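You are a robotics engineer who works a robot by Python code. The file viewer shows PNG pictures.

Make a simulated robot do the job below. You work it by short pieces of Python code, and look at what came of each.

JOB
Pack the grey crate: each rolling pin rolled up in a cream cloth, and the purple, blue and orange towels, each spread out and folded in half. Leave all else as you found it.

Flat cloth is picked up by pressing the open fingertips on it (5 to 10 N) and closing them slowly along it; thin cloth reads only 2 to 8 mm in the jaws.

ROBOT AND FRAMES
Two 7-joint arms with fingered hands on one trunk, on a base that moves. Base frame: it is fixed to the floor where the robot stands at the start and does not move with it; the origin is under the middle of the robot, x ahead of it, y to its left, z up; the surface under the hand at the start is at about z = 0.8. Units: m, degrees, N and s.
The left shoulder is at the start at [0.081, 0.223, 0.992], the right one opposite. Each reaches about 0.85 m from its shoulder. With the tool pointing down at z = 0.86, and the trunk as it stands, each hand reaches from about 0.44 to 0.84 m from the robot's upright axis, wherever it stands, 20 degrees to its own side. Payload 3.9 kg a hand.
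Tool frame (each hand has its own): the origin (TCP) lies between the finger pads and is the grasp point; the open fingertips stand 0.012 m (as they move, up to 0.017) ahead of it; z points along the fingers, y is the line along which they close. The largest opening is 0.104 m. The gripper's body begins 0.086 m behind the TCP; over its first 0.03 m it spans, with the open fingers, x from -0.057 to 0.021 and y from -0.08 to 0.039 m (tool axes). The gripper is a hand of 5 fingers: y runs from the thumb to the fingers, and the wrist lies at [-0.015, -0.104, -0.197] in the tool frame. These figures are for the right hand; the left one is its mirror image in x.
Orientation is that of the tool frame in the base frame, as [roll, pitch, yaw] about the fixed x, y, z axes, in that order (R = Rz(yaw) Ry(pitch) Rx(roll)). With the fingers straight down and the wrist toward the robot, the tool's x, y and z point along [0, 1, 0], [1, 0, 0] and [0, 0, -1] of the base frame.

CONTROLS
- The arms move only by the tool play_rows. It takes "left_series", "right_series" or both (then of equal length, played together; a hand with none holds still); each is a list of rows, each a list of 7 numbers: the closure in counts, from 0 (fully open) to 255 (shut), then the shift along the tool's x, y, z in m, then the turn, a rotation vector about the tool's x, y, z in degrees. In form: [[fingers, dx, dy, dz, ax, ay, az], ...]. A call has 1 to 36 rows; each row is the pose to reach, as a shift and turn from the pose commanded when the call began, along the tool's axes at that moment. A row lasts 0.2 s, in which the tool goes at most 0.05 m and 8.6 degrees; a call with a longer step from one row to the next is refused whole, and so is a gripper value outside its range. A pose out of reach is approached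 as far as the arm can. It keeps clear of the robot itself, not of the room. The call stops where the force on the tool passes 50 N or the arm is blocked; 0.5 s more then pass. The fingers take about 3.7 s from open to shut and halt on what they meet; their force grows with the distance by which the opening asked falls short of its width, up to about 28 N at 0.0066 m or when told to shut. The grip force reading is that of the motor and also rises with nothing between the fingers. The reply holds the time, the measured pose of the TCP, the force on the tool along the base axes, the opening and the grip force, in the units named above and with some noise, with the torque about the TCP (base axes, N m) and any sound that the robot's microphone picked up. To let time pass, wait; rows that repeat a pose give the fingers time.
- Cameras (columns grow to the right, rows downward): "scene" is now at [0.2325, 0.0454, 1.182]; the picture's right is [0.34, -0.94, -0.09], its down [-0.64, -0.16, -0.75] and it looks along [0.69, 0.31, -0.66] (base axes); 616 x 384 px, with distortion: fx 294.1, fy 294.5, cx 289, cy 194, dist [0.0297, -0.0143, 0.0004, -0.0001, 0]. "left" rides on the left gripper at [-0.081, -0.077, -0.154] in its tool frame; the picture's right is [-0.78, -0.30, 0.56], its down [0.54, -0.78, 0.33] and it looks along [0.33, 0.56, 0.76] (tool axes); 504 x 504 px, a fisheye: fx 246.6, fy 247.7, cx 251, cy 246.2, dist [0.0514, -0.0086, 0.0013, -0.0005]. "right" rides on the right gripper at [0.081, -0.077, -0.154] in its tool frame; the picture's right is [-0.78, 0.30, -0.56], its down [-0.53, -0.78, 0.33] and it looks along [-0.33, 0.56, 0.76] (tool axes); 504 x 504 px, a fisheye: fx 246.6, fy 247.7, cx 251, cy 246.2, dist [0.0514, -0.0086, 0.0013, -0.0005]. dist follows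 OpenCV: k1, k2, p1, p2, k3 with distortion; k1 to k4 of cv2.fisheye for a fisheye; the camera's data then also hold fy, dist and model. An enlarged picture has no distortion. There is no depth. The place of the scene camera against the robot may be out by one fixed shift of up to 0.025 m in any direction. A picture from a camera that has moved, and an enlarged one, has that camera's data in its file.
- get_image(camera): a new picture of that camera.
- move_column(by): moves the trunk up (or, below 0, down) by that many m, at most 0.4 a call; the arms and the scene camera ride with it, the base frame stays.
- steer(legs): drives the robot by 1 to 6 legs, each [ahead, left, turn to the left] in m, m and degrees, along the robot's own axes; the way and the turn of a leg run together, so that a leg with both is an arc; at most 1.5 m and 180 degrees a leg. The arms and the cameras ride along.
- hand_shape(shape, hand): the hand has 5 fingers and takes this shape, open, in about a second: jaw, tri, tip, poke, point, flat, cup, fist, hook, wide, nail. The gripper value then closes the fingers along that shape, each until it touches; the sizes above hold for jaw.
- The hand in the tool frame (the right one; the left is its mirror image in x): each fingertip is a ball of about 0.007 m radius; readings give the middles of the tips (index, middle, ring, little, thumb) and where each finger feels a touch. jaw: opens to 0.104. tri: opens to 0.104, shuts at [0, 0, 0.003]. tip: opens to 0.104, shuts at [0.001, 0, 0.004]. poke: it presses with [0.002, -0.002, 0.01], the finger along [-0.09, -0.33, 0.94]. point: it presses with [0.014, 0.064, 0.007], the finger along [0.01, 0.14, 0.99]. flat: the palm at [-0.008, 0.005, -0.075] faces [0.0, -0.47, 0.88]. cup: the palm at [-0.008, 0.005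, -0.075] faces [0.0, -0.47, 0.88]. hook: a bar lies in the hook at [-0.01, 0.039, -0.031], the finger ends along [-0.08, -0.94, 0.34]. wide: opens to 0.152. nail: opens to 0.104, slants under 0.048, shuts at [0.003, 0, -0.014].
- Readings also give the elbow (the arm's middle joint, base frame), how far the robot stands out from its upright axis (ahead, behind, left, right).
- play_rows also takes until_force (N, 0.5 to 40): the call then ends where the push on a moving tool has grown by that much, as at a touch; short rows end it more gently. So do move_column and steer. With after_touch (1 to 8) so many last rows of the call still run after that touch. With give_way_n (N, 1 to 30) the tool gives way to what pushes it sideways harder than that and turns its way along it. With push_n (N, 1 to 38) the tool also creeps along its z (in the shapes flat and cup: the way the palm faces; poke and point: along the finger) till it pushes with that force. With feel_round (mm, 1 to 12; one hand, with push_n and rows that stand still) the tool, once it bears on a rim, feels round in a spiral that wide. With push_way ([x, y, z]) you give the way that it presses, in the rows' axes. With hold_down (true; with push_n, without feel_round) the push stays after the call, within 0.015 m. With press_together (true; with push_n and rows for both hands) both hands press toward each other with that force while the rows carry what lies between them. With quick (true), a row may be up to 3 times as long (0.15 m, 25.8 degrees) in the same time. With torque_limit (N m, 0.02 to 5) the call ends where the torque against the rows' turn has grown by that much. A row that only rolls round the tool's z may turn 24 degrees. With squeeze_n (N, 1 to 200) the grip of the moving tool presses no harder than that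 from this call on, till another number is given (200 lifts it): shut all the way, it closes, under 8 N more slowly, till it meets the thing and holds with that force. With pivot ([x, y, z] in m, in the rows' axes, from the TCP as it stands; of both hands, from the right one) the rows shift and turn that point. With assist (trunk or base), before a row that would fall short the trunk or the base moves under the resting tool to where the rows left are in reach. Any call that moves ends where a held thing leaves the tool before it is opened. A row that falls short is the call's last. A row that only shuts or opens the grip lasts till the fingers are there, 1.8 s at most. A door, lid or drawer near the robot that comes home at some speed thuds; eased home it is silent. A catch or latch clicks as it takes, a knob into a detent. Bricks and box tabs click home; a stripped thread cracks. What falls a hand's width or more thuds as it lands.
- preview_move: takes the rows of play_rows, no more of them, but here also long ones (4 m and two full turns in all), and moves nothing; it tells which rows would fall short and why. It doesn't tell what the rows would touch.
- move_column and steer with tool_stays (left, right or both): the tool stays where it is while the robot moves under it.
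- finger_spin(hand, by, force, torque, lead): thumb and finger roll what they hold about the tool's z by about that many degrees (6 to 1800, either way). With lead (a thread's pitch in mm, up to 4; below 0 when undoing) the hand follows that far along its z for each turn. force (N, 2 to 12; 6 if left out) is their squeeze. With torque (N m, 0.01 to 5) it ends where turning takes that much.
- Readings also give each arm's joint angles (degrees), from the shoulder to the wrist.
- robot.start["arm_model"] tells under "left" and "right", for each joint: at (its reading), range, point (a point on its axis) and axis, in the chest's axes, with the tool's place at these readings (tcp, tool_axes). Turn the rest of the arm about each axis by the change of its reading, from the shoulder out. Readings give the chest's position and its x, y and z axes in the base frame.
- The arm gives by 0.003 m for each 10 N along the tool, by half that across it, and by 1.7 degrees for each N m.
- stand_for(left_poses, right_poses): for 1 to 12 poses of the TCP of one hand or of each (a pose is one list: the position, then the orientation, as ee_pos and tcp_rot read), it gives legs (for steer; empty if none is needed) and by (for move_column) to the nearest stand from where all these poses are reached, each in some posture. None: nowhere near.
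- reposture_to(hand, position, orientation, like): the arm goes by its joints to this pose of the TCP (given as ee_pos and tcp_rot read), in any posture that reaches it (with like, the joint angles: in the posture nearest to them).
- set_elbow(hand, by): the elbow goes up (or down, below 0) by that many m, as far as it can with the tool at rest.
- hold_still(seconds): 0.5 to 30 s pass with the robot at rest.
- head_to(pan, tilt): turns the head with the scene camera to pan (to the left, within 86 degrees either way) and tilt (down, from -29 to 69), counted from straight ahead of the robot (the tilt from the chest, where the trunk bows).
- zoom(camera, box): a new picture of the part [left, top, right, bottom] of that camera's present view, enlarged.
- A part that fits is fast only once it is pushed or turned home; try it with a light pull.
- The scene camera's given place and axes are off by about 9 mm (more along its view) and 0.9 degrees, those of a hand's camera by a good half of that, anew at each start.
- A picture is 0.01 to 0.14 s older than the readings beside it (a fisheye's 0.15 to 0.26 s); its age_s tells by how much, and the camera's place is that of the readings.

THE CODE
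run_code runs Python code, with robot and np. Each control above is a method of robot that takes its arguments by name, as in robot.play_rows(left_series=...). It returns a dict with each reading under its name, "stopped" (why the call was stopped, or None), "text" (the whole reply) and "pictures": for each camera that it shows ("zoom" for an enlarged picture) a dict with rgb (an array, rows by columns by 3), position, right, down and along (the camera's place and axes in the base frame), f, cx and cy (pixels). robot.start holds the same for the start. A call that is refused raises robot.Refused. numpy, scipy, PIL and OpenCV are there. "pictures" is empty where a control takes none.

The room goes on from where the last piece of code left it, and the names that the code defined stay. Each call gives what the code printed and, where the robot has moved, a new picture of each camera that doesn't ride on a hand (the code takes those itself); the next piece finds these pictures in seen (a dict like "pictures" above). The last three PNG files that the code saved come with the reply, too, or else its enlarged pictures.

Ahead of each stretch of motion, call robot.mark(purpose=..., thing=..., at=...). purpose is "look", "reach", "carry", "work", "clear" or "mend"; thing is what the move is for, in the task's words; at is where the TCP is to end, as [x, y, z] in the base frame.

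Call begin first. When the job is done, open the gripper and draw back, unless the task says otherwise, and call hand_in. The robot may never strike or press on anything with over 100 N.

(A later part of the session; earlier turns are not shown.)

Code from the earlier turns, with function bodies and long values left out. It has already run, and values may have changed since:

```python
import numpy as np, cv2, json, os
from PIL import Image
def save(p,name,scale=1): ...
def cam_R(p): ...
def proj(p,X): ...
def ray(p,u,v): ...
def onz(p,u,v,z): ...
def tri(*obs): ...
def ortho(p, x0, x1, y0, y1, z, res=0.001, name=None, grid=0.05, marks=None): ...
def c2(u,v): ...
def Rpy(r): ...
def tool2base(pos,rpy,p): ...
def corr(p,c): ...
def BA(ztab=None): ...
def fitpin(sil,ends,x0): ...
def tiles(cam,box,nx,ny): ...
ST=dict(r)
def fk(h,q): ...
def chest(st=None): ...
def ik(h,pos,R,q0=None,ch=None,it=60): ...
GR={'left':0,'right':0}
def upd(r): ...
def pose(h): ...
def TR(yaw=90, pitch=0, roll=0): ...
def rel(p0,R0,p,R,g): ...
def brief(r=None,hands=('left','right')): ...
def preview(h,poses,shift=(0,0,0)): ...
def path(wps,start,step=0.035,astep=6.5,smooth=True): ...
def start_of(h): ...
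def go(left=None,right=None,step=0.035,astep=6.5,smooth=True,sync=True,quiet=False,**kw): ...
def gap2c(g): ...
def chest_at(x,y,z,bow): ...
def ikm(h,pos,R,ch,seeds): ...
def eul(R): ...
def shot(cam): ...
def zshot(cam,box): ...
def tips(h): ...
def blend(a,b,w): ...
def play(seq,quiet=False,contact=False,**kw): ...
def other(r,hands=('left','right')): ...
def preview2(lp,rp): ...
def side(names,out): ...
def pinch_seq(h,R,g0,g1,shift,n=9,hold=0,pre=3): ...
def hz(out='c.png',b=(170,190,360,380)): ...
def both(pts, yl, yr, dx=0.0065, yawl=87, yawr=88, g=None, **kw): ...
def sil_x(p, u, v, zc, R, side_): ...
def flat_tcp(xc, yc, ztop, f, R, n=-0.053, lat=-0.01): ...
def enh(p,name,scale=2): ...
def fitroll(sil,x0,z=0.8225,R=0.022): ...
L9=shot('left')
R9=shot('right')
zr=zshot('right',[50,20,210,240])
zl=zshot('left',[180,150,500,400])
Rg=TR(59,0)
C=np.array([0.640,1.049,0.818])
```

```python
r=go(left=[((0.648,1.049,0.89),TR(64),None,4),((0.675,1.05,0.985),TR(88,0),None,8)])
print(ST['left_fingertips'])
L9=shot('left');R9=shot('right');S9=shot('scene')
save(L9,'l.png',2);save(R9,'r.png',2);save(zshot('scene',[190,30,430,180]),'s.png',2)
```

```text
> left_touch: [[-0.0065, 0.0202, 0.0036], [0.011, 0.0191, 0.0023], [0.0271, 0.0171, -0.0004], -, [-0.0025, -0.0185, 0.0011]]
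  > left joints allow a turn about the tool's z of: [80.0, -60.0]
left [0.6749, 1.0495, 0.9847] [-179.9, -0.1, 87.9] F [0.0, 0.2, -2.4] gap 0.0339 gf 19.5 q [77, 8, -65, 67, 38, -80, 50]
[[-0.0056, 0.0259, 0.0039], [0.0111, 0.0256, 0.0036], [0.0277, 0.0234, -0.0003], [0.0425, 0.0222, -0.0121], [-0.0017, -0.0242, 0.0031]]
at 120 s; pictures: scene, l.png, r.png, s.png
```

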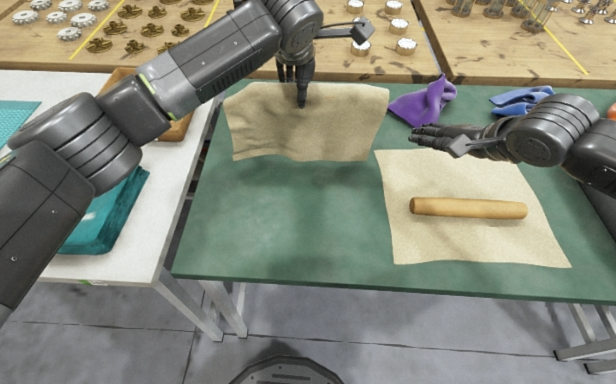

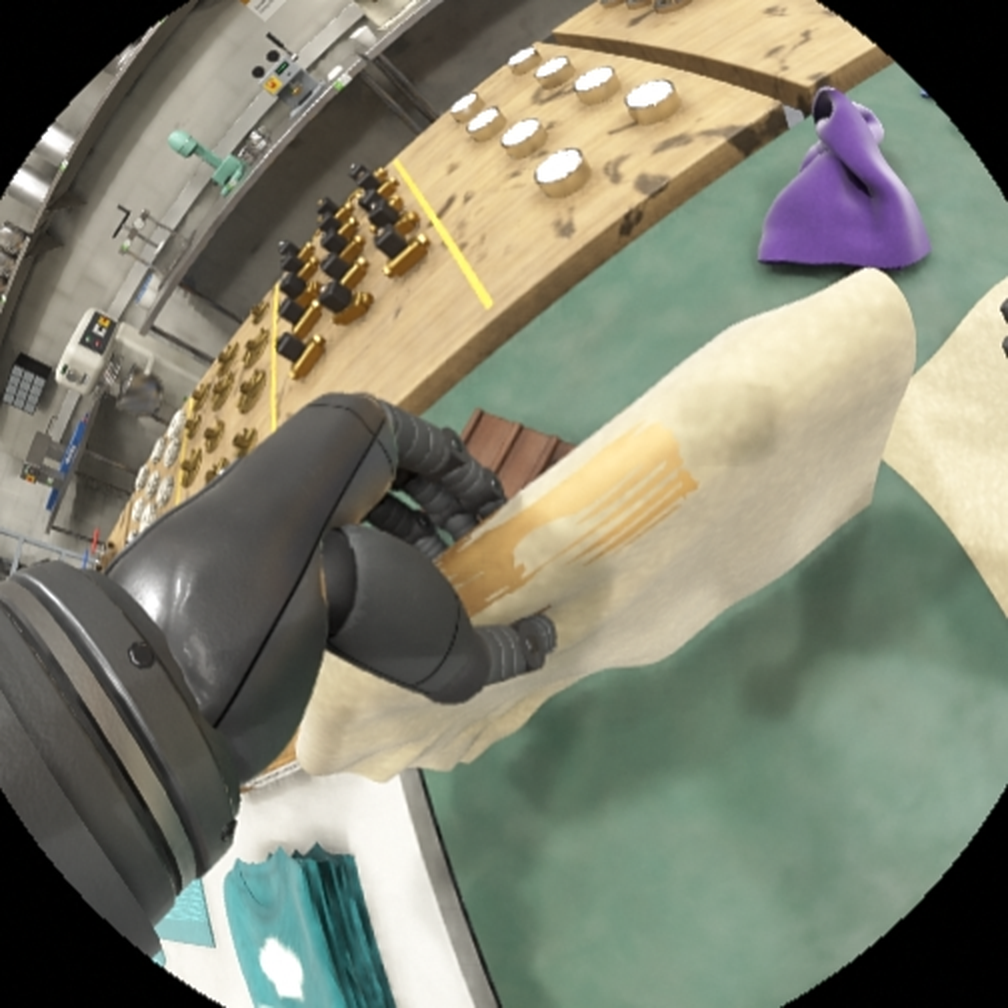

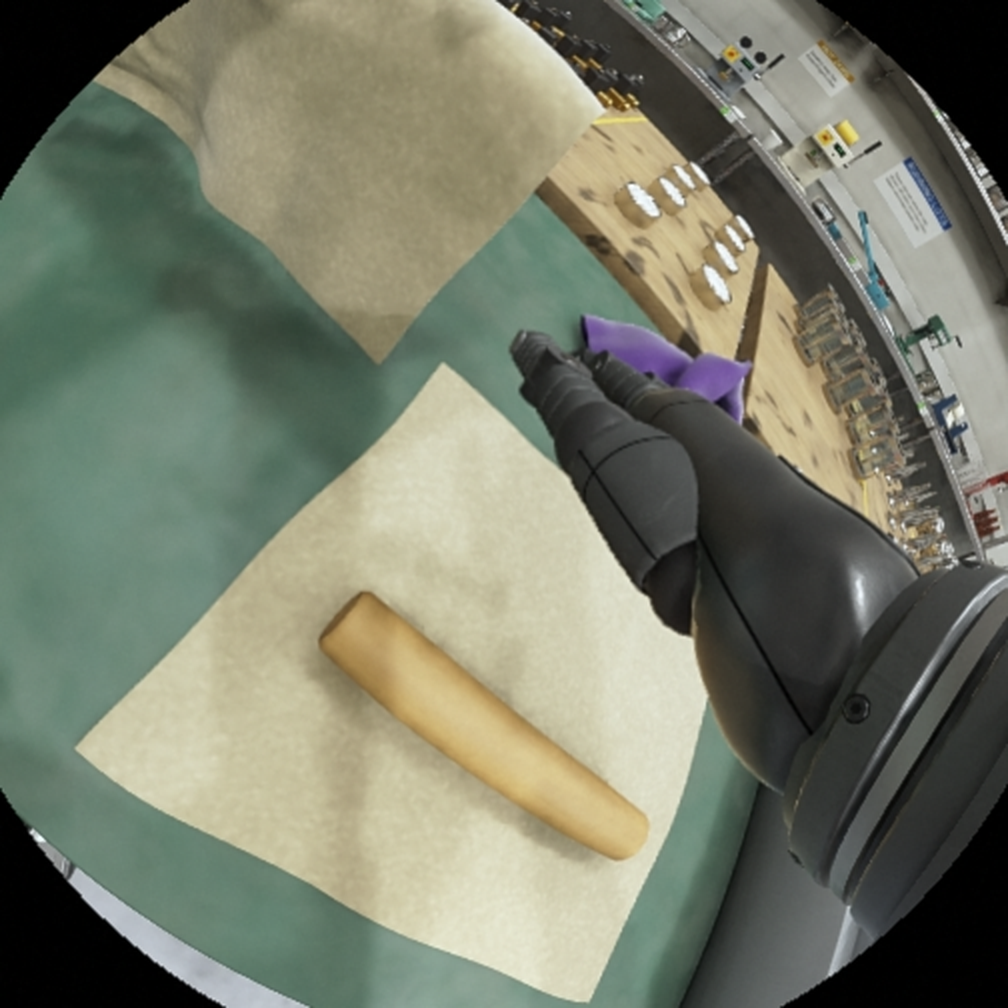

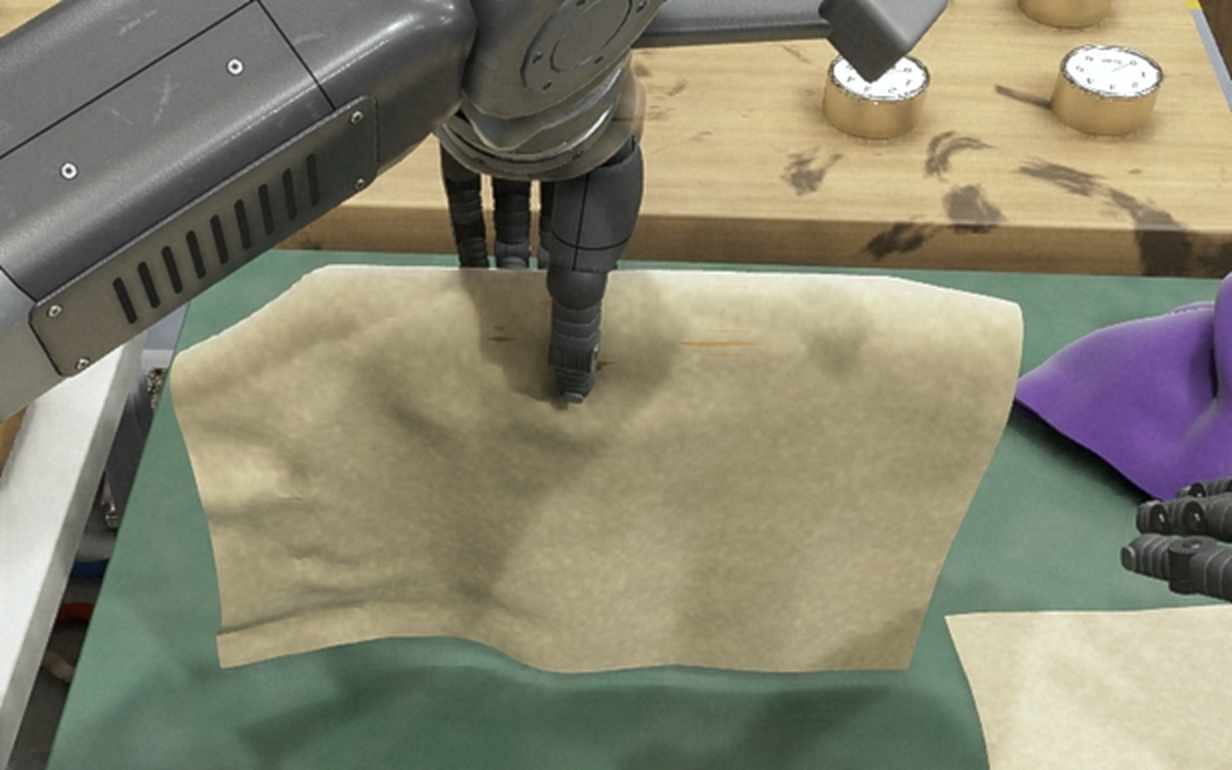

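```python
zs=zshot('scene',[190,30,430,180])
print(tri((zs,*c2(908,667)),(R9,*c2(380,363)),(L9,*c2(871,503))))
print(tri((zs,*c2(560,672)),(R9,*c2(205,195))))
def onx(p,u,v,x):
    w=ray(p,u,v);o=np.array(p['position']);return (o+w*(x-o[0])/w[0]).round(4)
for u,v in ((222,667),(430,637),(560,672),(908,667)): print(onx(zs,*c2(u,v),0.655))
print('pin ends',onx(zs,*c2(320,266),0.68),onx(zs,*c2(885,276),0.68),'cloth ends',onx(zs,*c2(172,375),0.67),onx(zs,*c2(1022,320),0.67))
save(zshot('right',[30,0,330,200]),'r.png',2)
```

```text
(array([0.6661, 0.8818, 0.809 ]), [0.0007, 0.0008, 0.0001])
(array([0.6502, 1.0499, 0.8139]), [0.0017, 0.0017])
[0.655  1.2178 0.7972]
[0.655  1.1126 0.8262]
[0.655  1.0499 0.8061]
[0.655  0.8853 0.822 ]
pin ends [0.68   1.1499 1.007 ] [0.68   0.9312 1.0121] cloth ends [0.67   1.2155 0.96  ] [0.67   0.878  1.0021]
at 120 s; pictures: r.png
```

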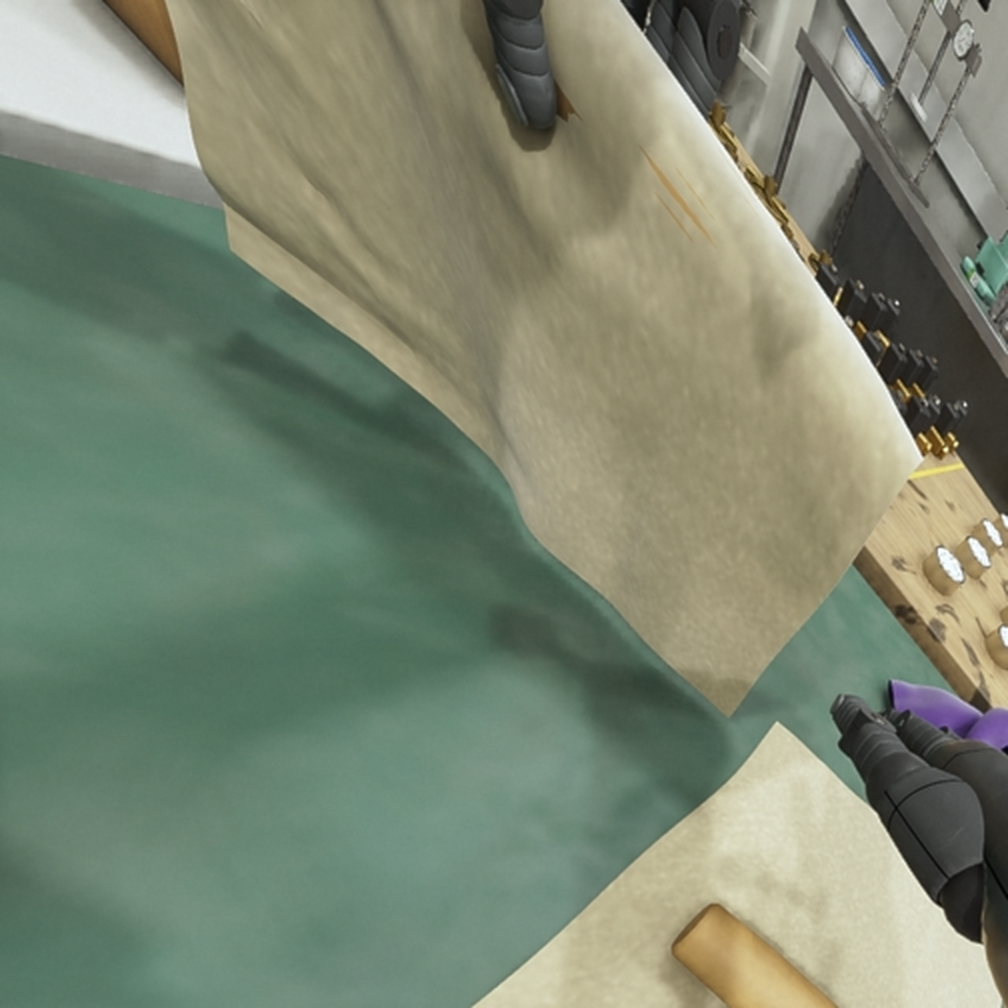

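```python
robot.mark(purpose='mend',thing='lay the left cream cloth and its pin down square',at=[0.505,1.05,0.82])
r=go(left=[((0.655,1.05,0.972),TR(88,0),None,2),((0.56,1.05,0.88),TR(89,4),None,8),((0.505,1.05,0.829),TR(90,6),None,6)])
r=go(left=[((0.504,1.05,0.815),TR(90,6),None,4)],until_force=2.5)
L9=shot('left');R9=shot('right');S9=shot('scene')
save(L9,'l.png',2);save(R9,'r.png',2);save(zshot('scene',[200,130,420,268]),'s.png',2)
```

```text
> left_touch: [[-0.0061, 0.0214, 0.0025], [0.0109, 0.0183, 0.0023], [0.0268, 0.0185, -0.0001], -, [-0.0018, -0.0186, 0.0021]]
  > left joints allow a turn about the tool's z of: [230.0, -100.0]
left [0.5053, 1.0503, 0.8298] [174.0, -0.1, 89.7] F [0.3, 0.1, -2.4] gap 0.0339 gf 19.9 q [54, 21, -80, 105, 13, -86, 79]
STOPPED: stopped in row 4 (left hand): the force on the tool changed by as much as was asked; the commanded pose now lies on the row's line, as far along as the tool got
  > left_touch: [[-0.0057, 0.0214, 0.0021], [0.0107, 0.0195, 0.002], [0.0272, 0.0183, 0.0001], -, [-0.0018, -0.0181, 0.0013]]
  > left joints allow a turn about the tool's z of: [230.0, -50.0]
  > stopped in row 4 (left hand): the force on the tool changed by as much as was asked; the commanded pose now lies on the row's line, as far along as the tool got
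left [0.5046, 1.0505, 0.8172] [174.1, -0.1, 89.7] F [-0.1, 0.1, -1.8] gap 0.0339 gf 19.8 q [53, 21, -80, 104, 12, -85, 79]
   off left [0.0006 0.0005 0.0022]
at 125 s; pictures: scene, l.png, r.png, s.png
```

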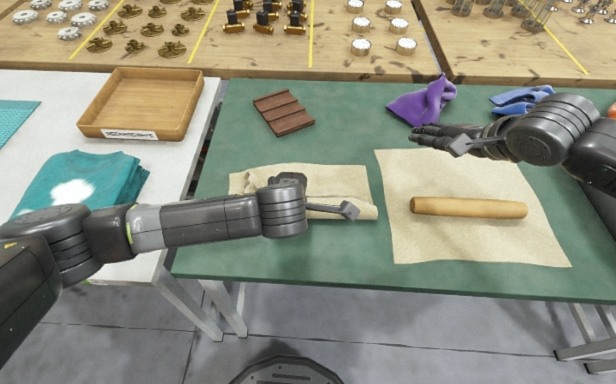

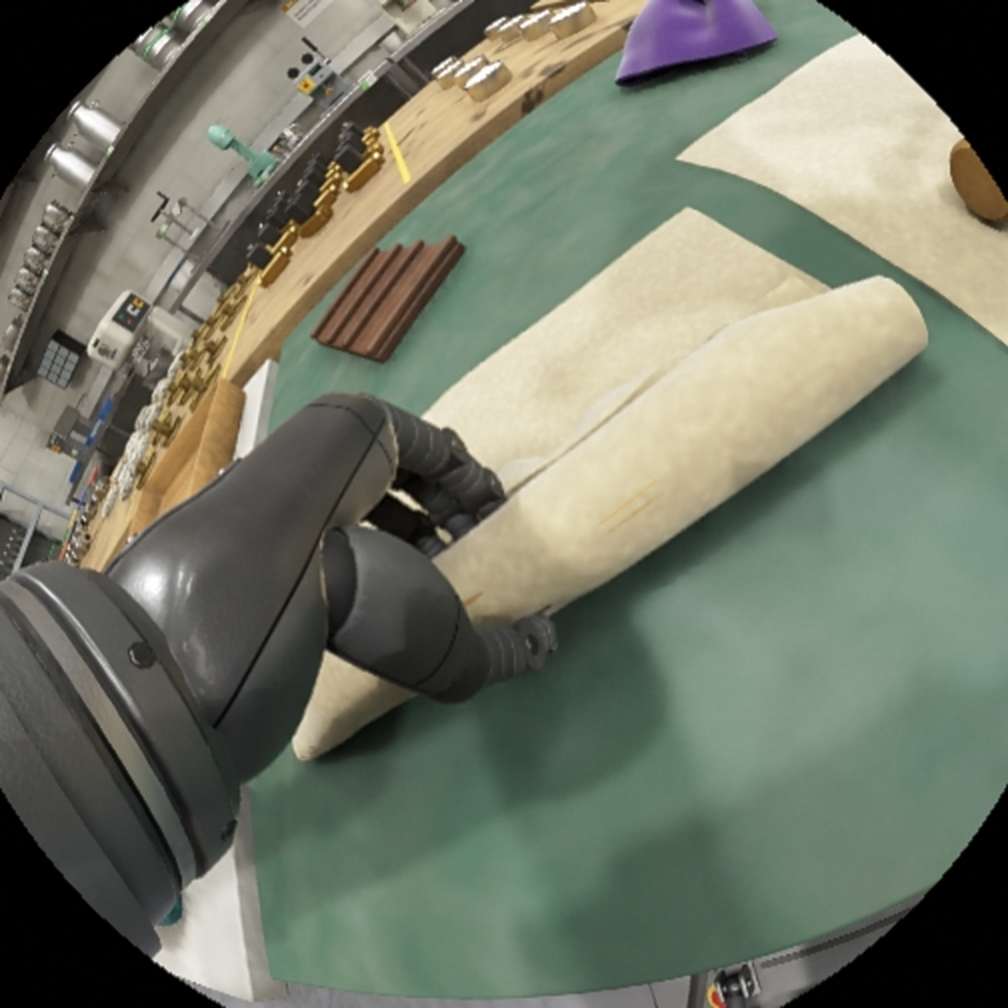

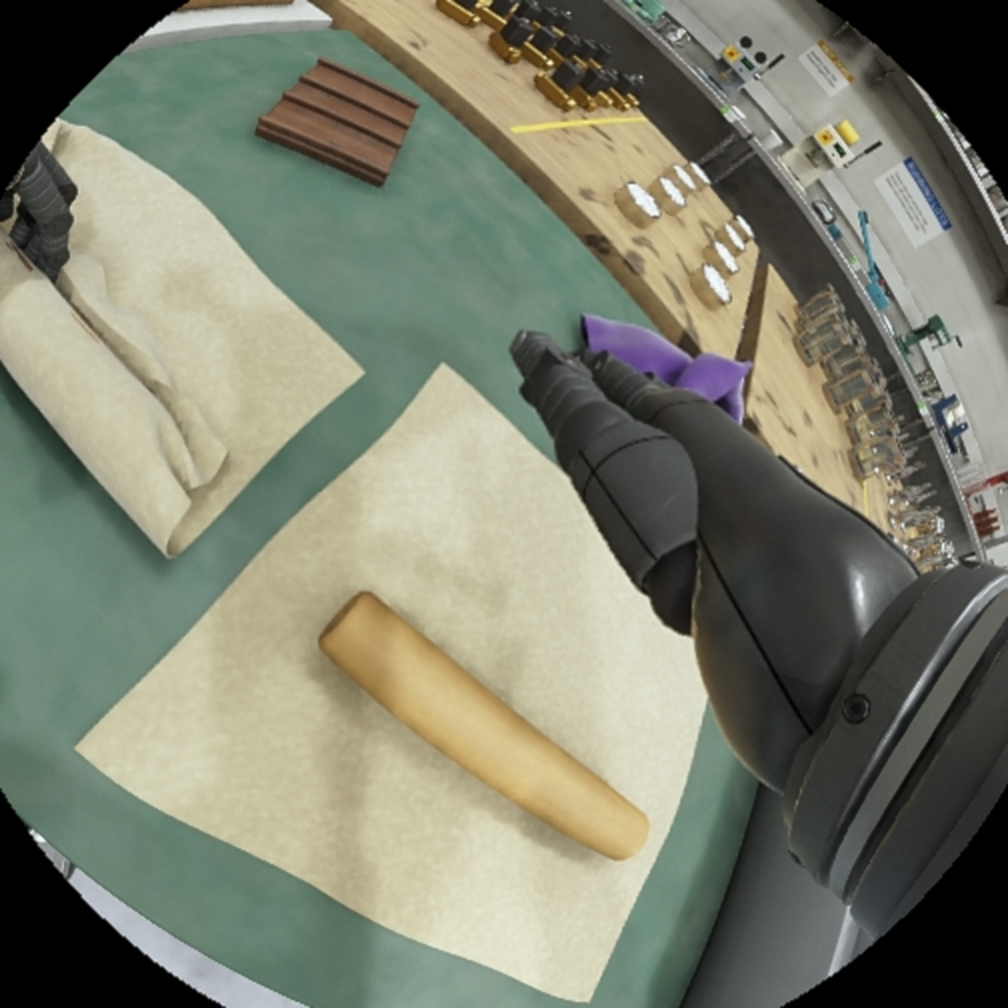

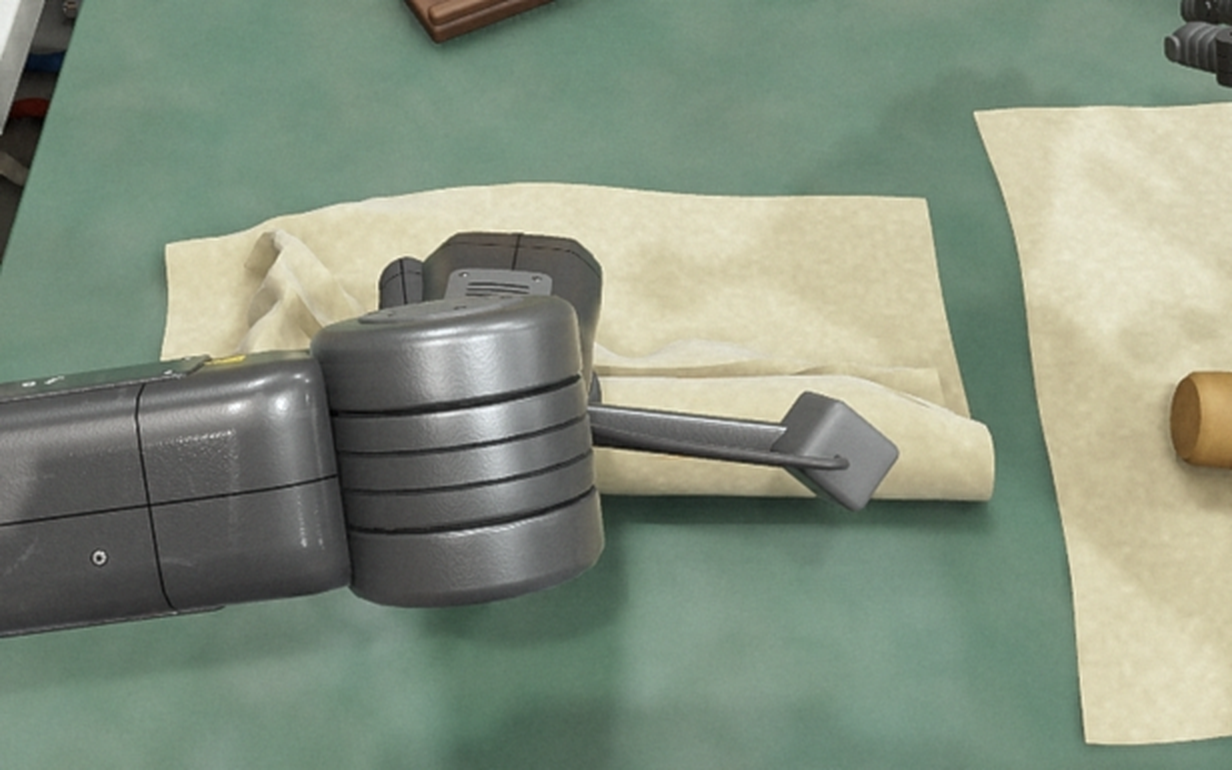

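```python
r=go(left=[((0.5046,1.0505,0.8155),TR(90,4),None,1),(None,None,gap2c(0.046),2),((0.5046,1.0505,0.82),TR(90,2),gap2c(0.056),2),((0.5046,1.052,0.862),TR(90,0),gap2c(0.062),3),((0.47,1.11,0.885),TR(85,0),gap2c(0.075),3)],squeeze_n=200)
r=other(robot.hand_shape(shape='jaw',hand='right'),[]);GR['right']=0
L9=shot('left');R9=shot('right');S9=shot('scene');zs=zshot('scene',[200,130,420,268])
save(zshot('right',[0,40,200,300]),'r.png',2);save(zs,'s.png',2);save(L9,'l.png',2)
```

```text
> left joints allow a turn about the tool's z of: [230.0, -100.0]
left [0.469, 1.1094, 0.8844] [179.9, 0.0, 85.1] F [0.0, 0.2, -0.4] gap 0.0742 gf 0.1 q [56, 33, -72, 120, 27, -90, 72]
at 129 s; pictures: scene, r.png, s.png, l.png
```

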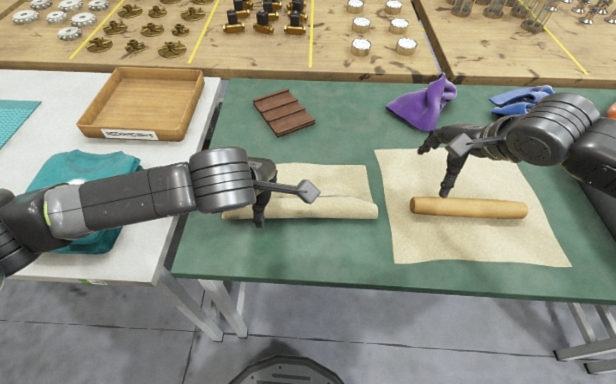

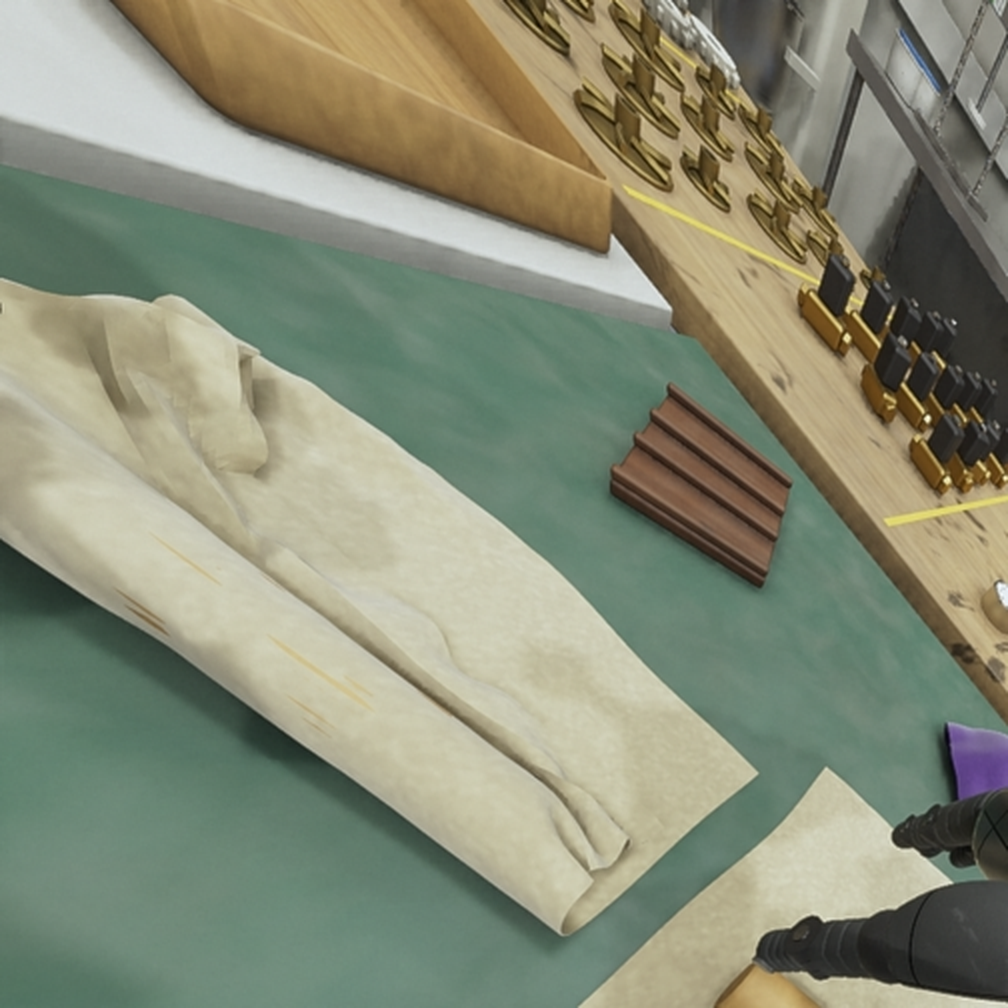

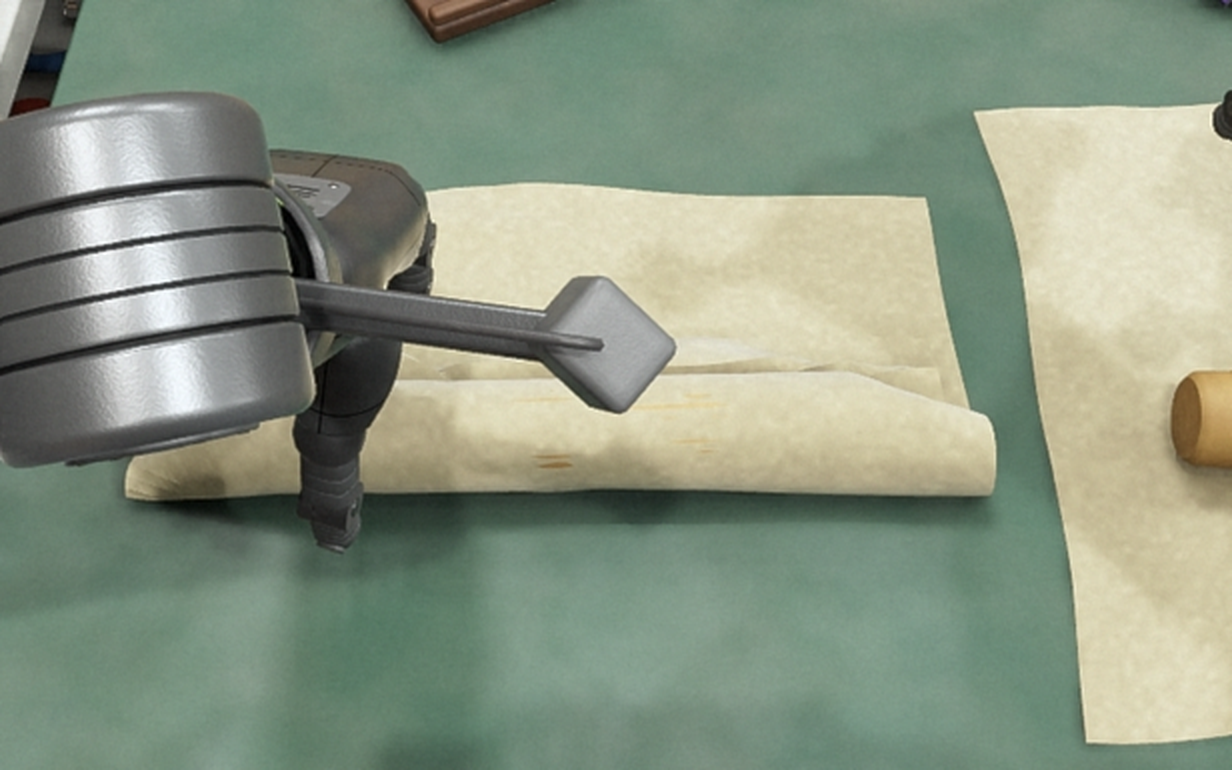

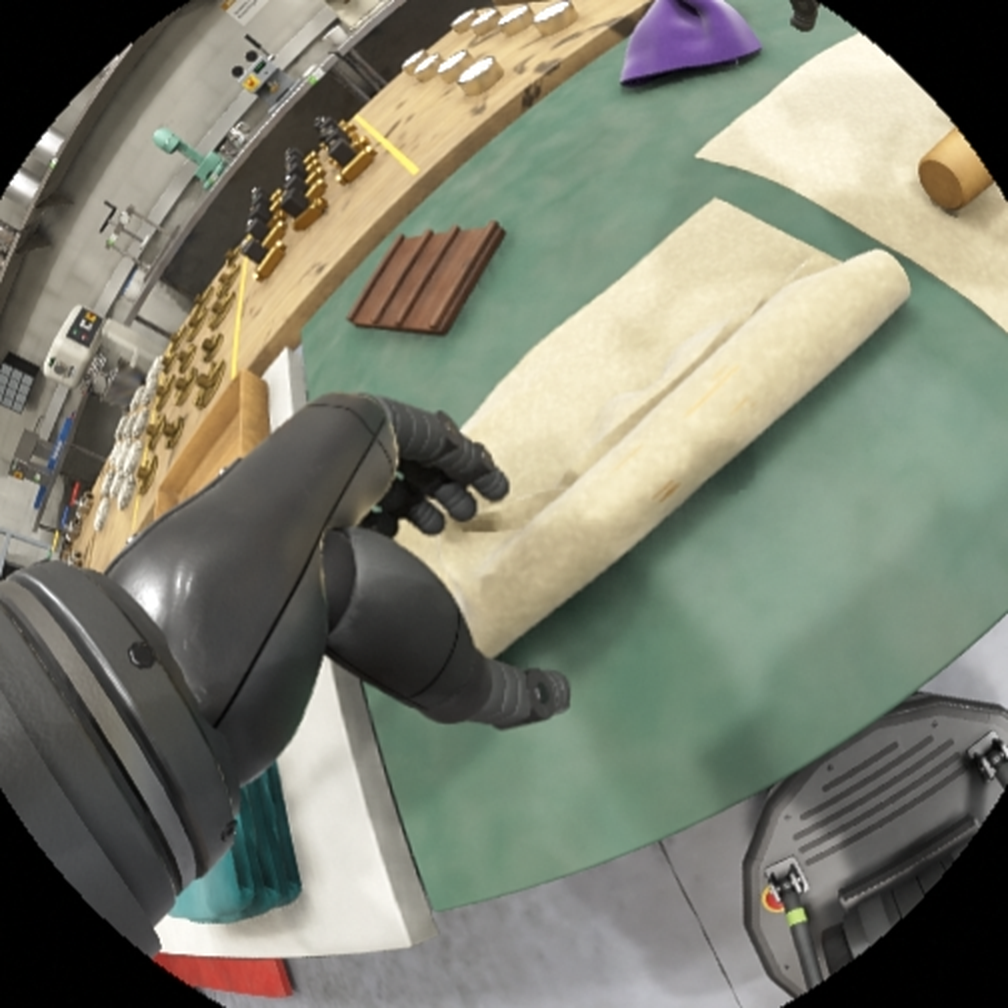

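```python
for u,v in((400,492),(600,490),(800,494)): print(sil_x(zs,*c2(u,v),0.8225,0.0215,1))
for u,v in((420,380),(700,374),(820,372)): print(sil_x(zs,*c2(u,v),0.8225,0.0215,-1))
GROLL=gap2c(0.075)
TIPL=np.array([0.0195,0.0445,0.0018])   # between middle and ring tips (left hand)
def rollR(h,yaw0=90):
    return TR(yaw0-8,0,-14) if h=='left' else TR(yaw0+8,0,14)
def roll_tcp(h,xc,yc,alpha,yaw0=90,R=0.021,zc=0.8225,half=0.078,lift=0.0):
    a=np.radians(yaw0);ax=np.array([np.cos(a),np.sin(a),0]);fw=np.array([np.sin(a),-np.cos(a),0])
    s=1 if h=='left' else -1
    ball=np.array([xc,yc,zc])+s*half*ax+(R+0.007)*(np.sin(np.radians(alpha))*fw+np.cos(np.radians(alpha))*np.array([0,0,1]))+[0,0,lift]
    Rm=rollR(h,yaw0);return ball-Rm@(TIPL*[s,1,1])
for h in ('left','right'):
    p=roll_tcp(h,0.506,1.041,30);Rm=rollR(h);s=1 if h=='left' else -1
    print(h,p.round(3),'cam tip',(p+Rm@np.array([-0.112*s,-0.077,-0.16])).round(3),'wrist',(p+Rm@np.array([0.015*s,-0.104,-0.197])).round(3))
    print((p+np.array(ST['left_fingertips'])*[s,1,1]@Rm.T).round(4))
print(preview2([(roll_tcp('left',x,1.041,a),rollR('left')) for x,a in((0.506,30),(0.46,-45),(0.67,45))],[(roll_tcp('right',x,1.041,a),rollR('right')) for x,a in((0.506,30),(0.46,-45),(0.67,45))]))
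```

```text
(np.float64(0.4991), np.float64(1.1014))
(np.float64(0.5054), np.float64(1.0244))
(np.float64(0.509), np.float64(0.9475))
(np.float64(0.4999), np.float64(1.0963))
(np.float64(0.5103), np.float64(0.9882))
(np.float64(0.5144), np.float64(0.9418))
left [0.473 1.107 0.853] cam tip [0.387 1.048 1.036] wrist [0.379 1.183 1.041]
[[0.5158 1.0938 0.8509]
 [0.5181 1.1117 0.8467]
 [0.5215 1.1279 0.8473]
 [0.5247 1.1439 0.8573]
 [0.428  1.1125 0.8503]]
right [0.473 0.975 0.853] cam tip [0.387 1.034 1.036] wrist [0.379 0.899 1.041]
[[0.5158 0.9882 0.8509]
 [0.5181 0.9703 0.8467]
 [0.5215 0.9541 0.8473]
 [0.5247 0.9381 0.8573]
 [0.428  0.9695 0.8503]]
every row is in reach
left fingertips at the last pose, as now bent (base frame): [[0.686, 1.094, 0.847], [0.688, 1.111, 0.842], [0.692, 1.127, 0.842], [0.695, 1.144, 0.852], [0.598, 1.112, 0.846]]
right fingertips at the last pose, as now bent (base frame): [[0.701, 0.989, 0.846], [0.707, 0.974, 0.841], [0.711, 0.956, 0.842], [0.71, 0.935, 0.857], [0.59, 0.977, 0.846]]
at 129 s; pictures: scene
```

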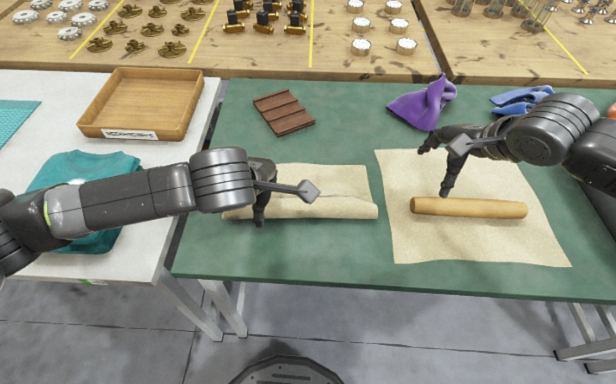

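```python
def rollR(h,yaw0=90):
    return TR(yaw0-9,0,-16) if h=='left' else TR(yaw0+9,0,16)
HALF=0.081
def RT(h,xc,yc,al,yaw0,lift=0,**k): return roll_tcp(h,xc,yc,al,yaw0,half=HALF,lift=lift,**k)
robot.mark(purpose='mend',thing='roll the pin back to shorten the flap',at=[float(x) for x in RT('left',0.467,1.039,-45,93)])
xc,yc,yw=0.5045,1.041,94
r=go(left=[(RT('left',xc,yc,30,yw,0.02)+[0,0.01,0],rollR('left',yw),GROLL,4),(RT('left',xc,yc,30,yw,0.012),None,GROLL,4),(RT('left',xc,yc,30,yw,0.003),None,GROLL,3)],
     right=[((0.51,0.89,0.89),TR(104,0,12),GROLL,4),(RT('right',xc,yc,30,yw,0.018),rollR('right',yw),GROLL,4),(RT('right',xc,yc,30,yw,0.003),None,GROLL,3)],sync=False)
print(tips('left')[:3],tips('right')[:3])
zs=zshot('scene',[200,130,420,268]);save(zs,'s.png',2);save(shot('left'),'l.png',2);save(shot('right'),'r.png',2)
```

```text
> left joints allow a turn about the tool's z of: [50.0, -110.0]
  > right joints allow a turn about the tool's z of: [120.0, -40.0]
left [0.4672, 1.1082, 0.857] [179.8, 15.8, 85.0] F [0.1, 0.1, 0.2] gap 0.0742 gf 0.1 q [47, 40, -67, 120, 28, -70, 74]
right [0.4773, 0.9686, 0.8561] [-179.9, -15.7, 102.9] F [0.2, -0.2, 0.0] gap 0.077 gf 0.1 q [57, 44, -78, 116, 37, -58, 69]
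[[0.5103 1.0973 0.855 ]
 [0.511  1.1141 0.85  ]
 [0.5142 1.1315 0.8504]] [[0.5199 0.9857 0.8535]
 [0.5236 0.9693 0.8491]
 [0.5273 0.9528 0.8485]]
at 132 s; pictures: scene, s.png, l.png, r.png
```

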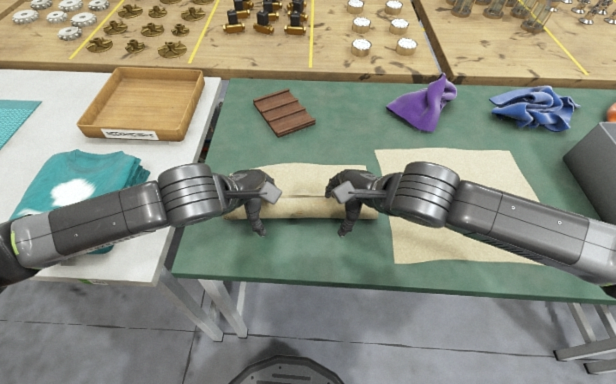

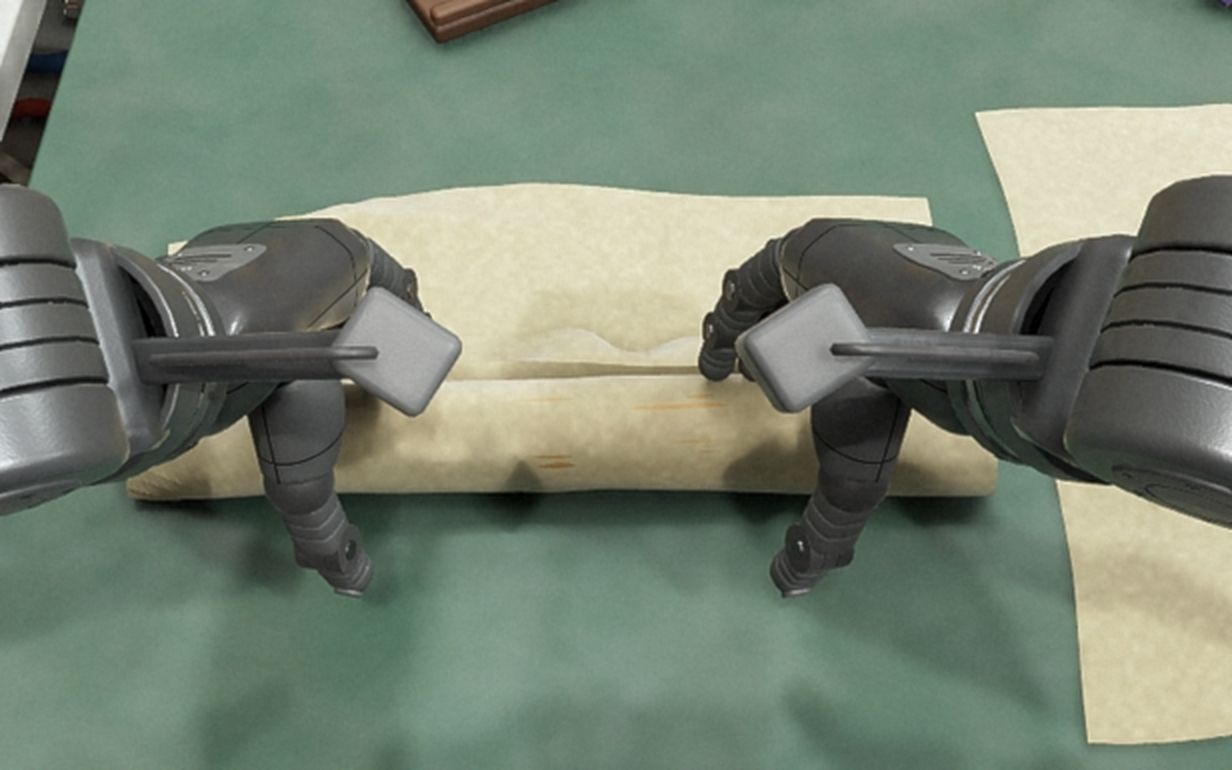

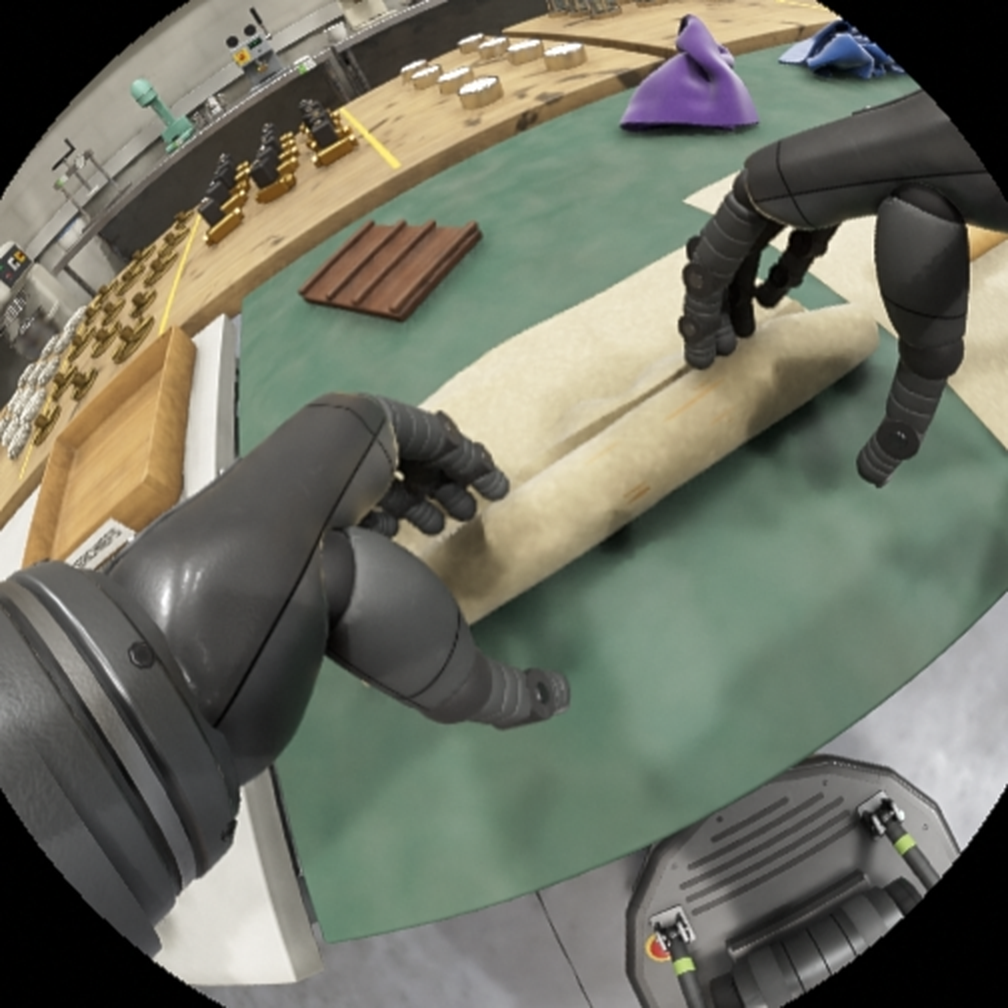

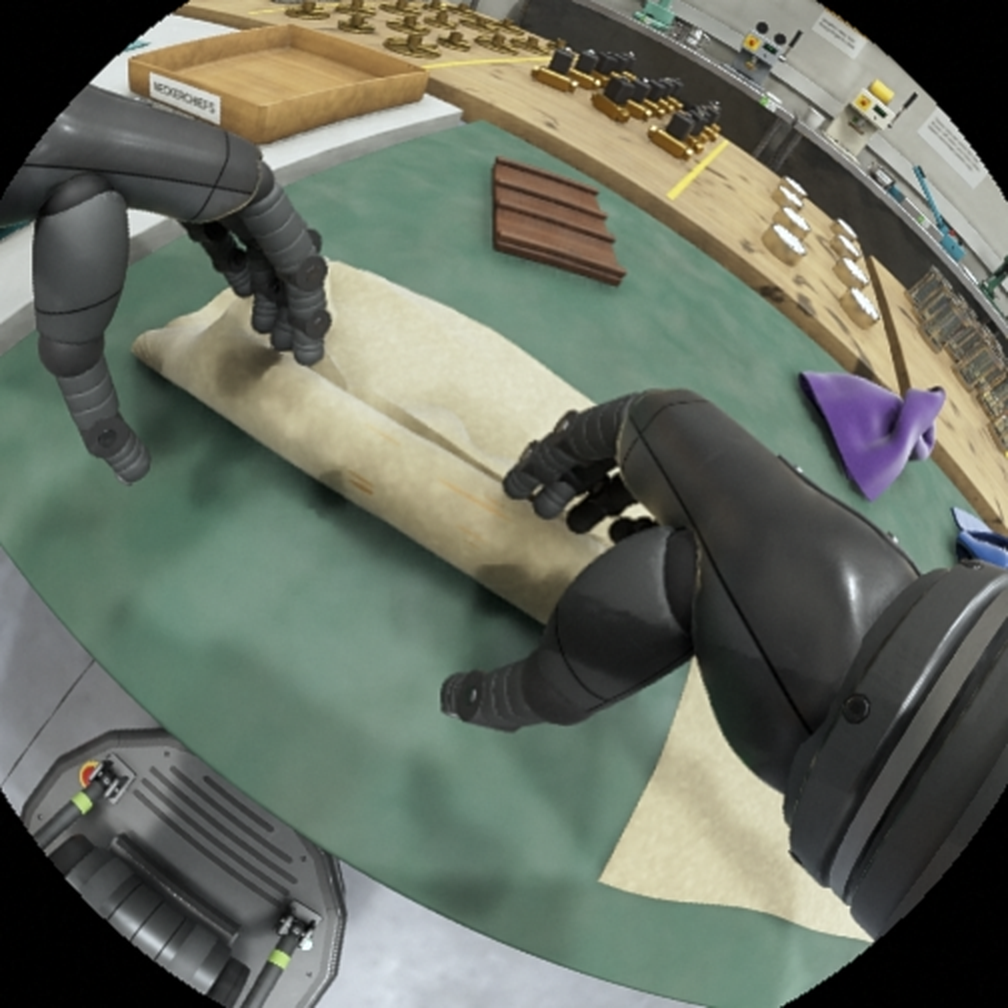

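```python
def stroke_seq(h,xc,yc,a0,a1,yaw0,n=11,pre=3,R=0.021,dyaw=0,**k):
    a=np.radians(yaw0);fw=np.array([np.sin(a),-np.cos(a),0]);p0,R0,g=start_of(h)
    base=RT(h,xc,yc,a0,yaw0,R=R,**k);s=[(p0,R0,g)]*pre
    for i in range(1,n+1):
        al=a0+(a1-a0)*i/n;d=(R+0.007)*np.radians(al-a0)
        s.append((p0+RT(h,xc+d*fw[0],yc+d*fw[1],al,yaw0+dyaw*i/n,R=R,**k)-base,rollR(h,yaw0+dyaw*i/n),g))
    return s,np.array([xc,yc])+d*fw[:2]
def stroke(xc,yc,a0,a1,yaw0,push=3.5,**k):
    sl,c=stroke_seq('left',xc,yc,a0,a1,yaw0,**k);sr,c=stroke_seq('right',xc,yc,a0,a1,yaw0,**k)
    r=play({'left':sl,'right':sr},push_n=push);print('expected pin',c.round(4));print(tips('left')[1:3],tips('right')[1:3]);return c
def look3():
    global zs,L9,R9
    zs=zshot('scene',ZB);L9=shot('left');R9=shot('right');save(zs,'s.png',2);save(L9,'l.png',2);save(R9,'r.png',2)
ZB=[200,130,420,268]
c=stroke(0.5045,1.041,30,-45,94)
look3()
```

```text
> left joints allow a turn about the tool's z of: [60.0, -90.0]
  > right joints allow a turn about the tool's z of: [100.0, -40.0]
left [0.3957, 1.1016, 0.8493] [-179.9, 16.1, 85.1] F [0.4, 0.1, -0.1] gap 0.075 gf 0.1 q [40, 42, -69, 131, 19, -76, 80]
right [0.4058, 0.9658, 0.8435] [-180.0, -15.7, 102.9] F [0.2, -0.4, 0.1] gap 0.0773 gf 0.1 q [50, 48, -78, 128, 26, -63, 76]
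   off left [-0.0011 -0.0018 -0.0032]
   off right [-0.0011  0.002  -0.0083]
expected pin [0.4679 1.0384]
[[0.4411 1.1065 0.8422]
 [0.4433 1.1247 0.8413]] [[0.4503 0.9666 0.8367]
 [0.4558 0.9497 0.8359]]
at 136 s; pictures: scene, s.png, l.png, r.png
```

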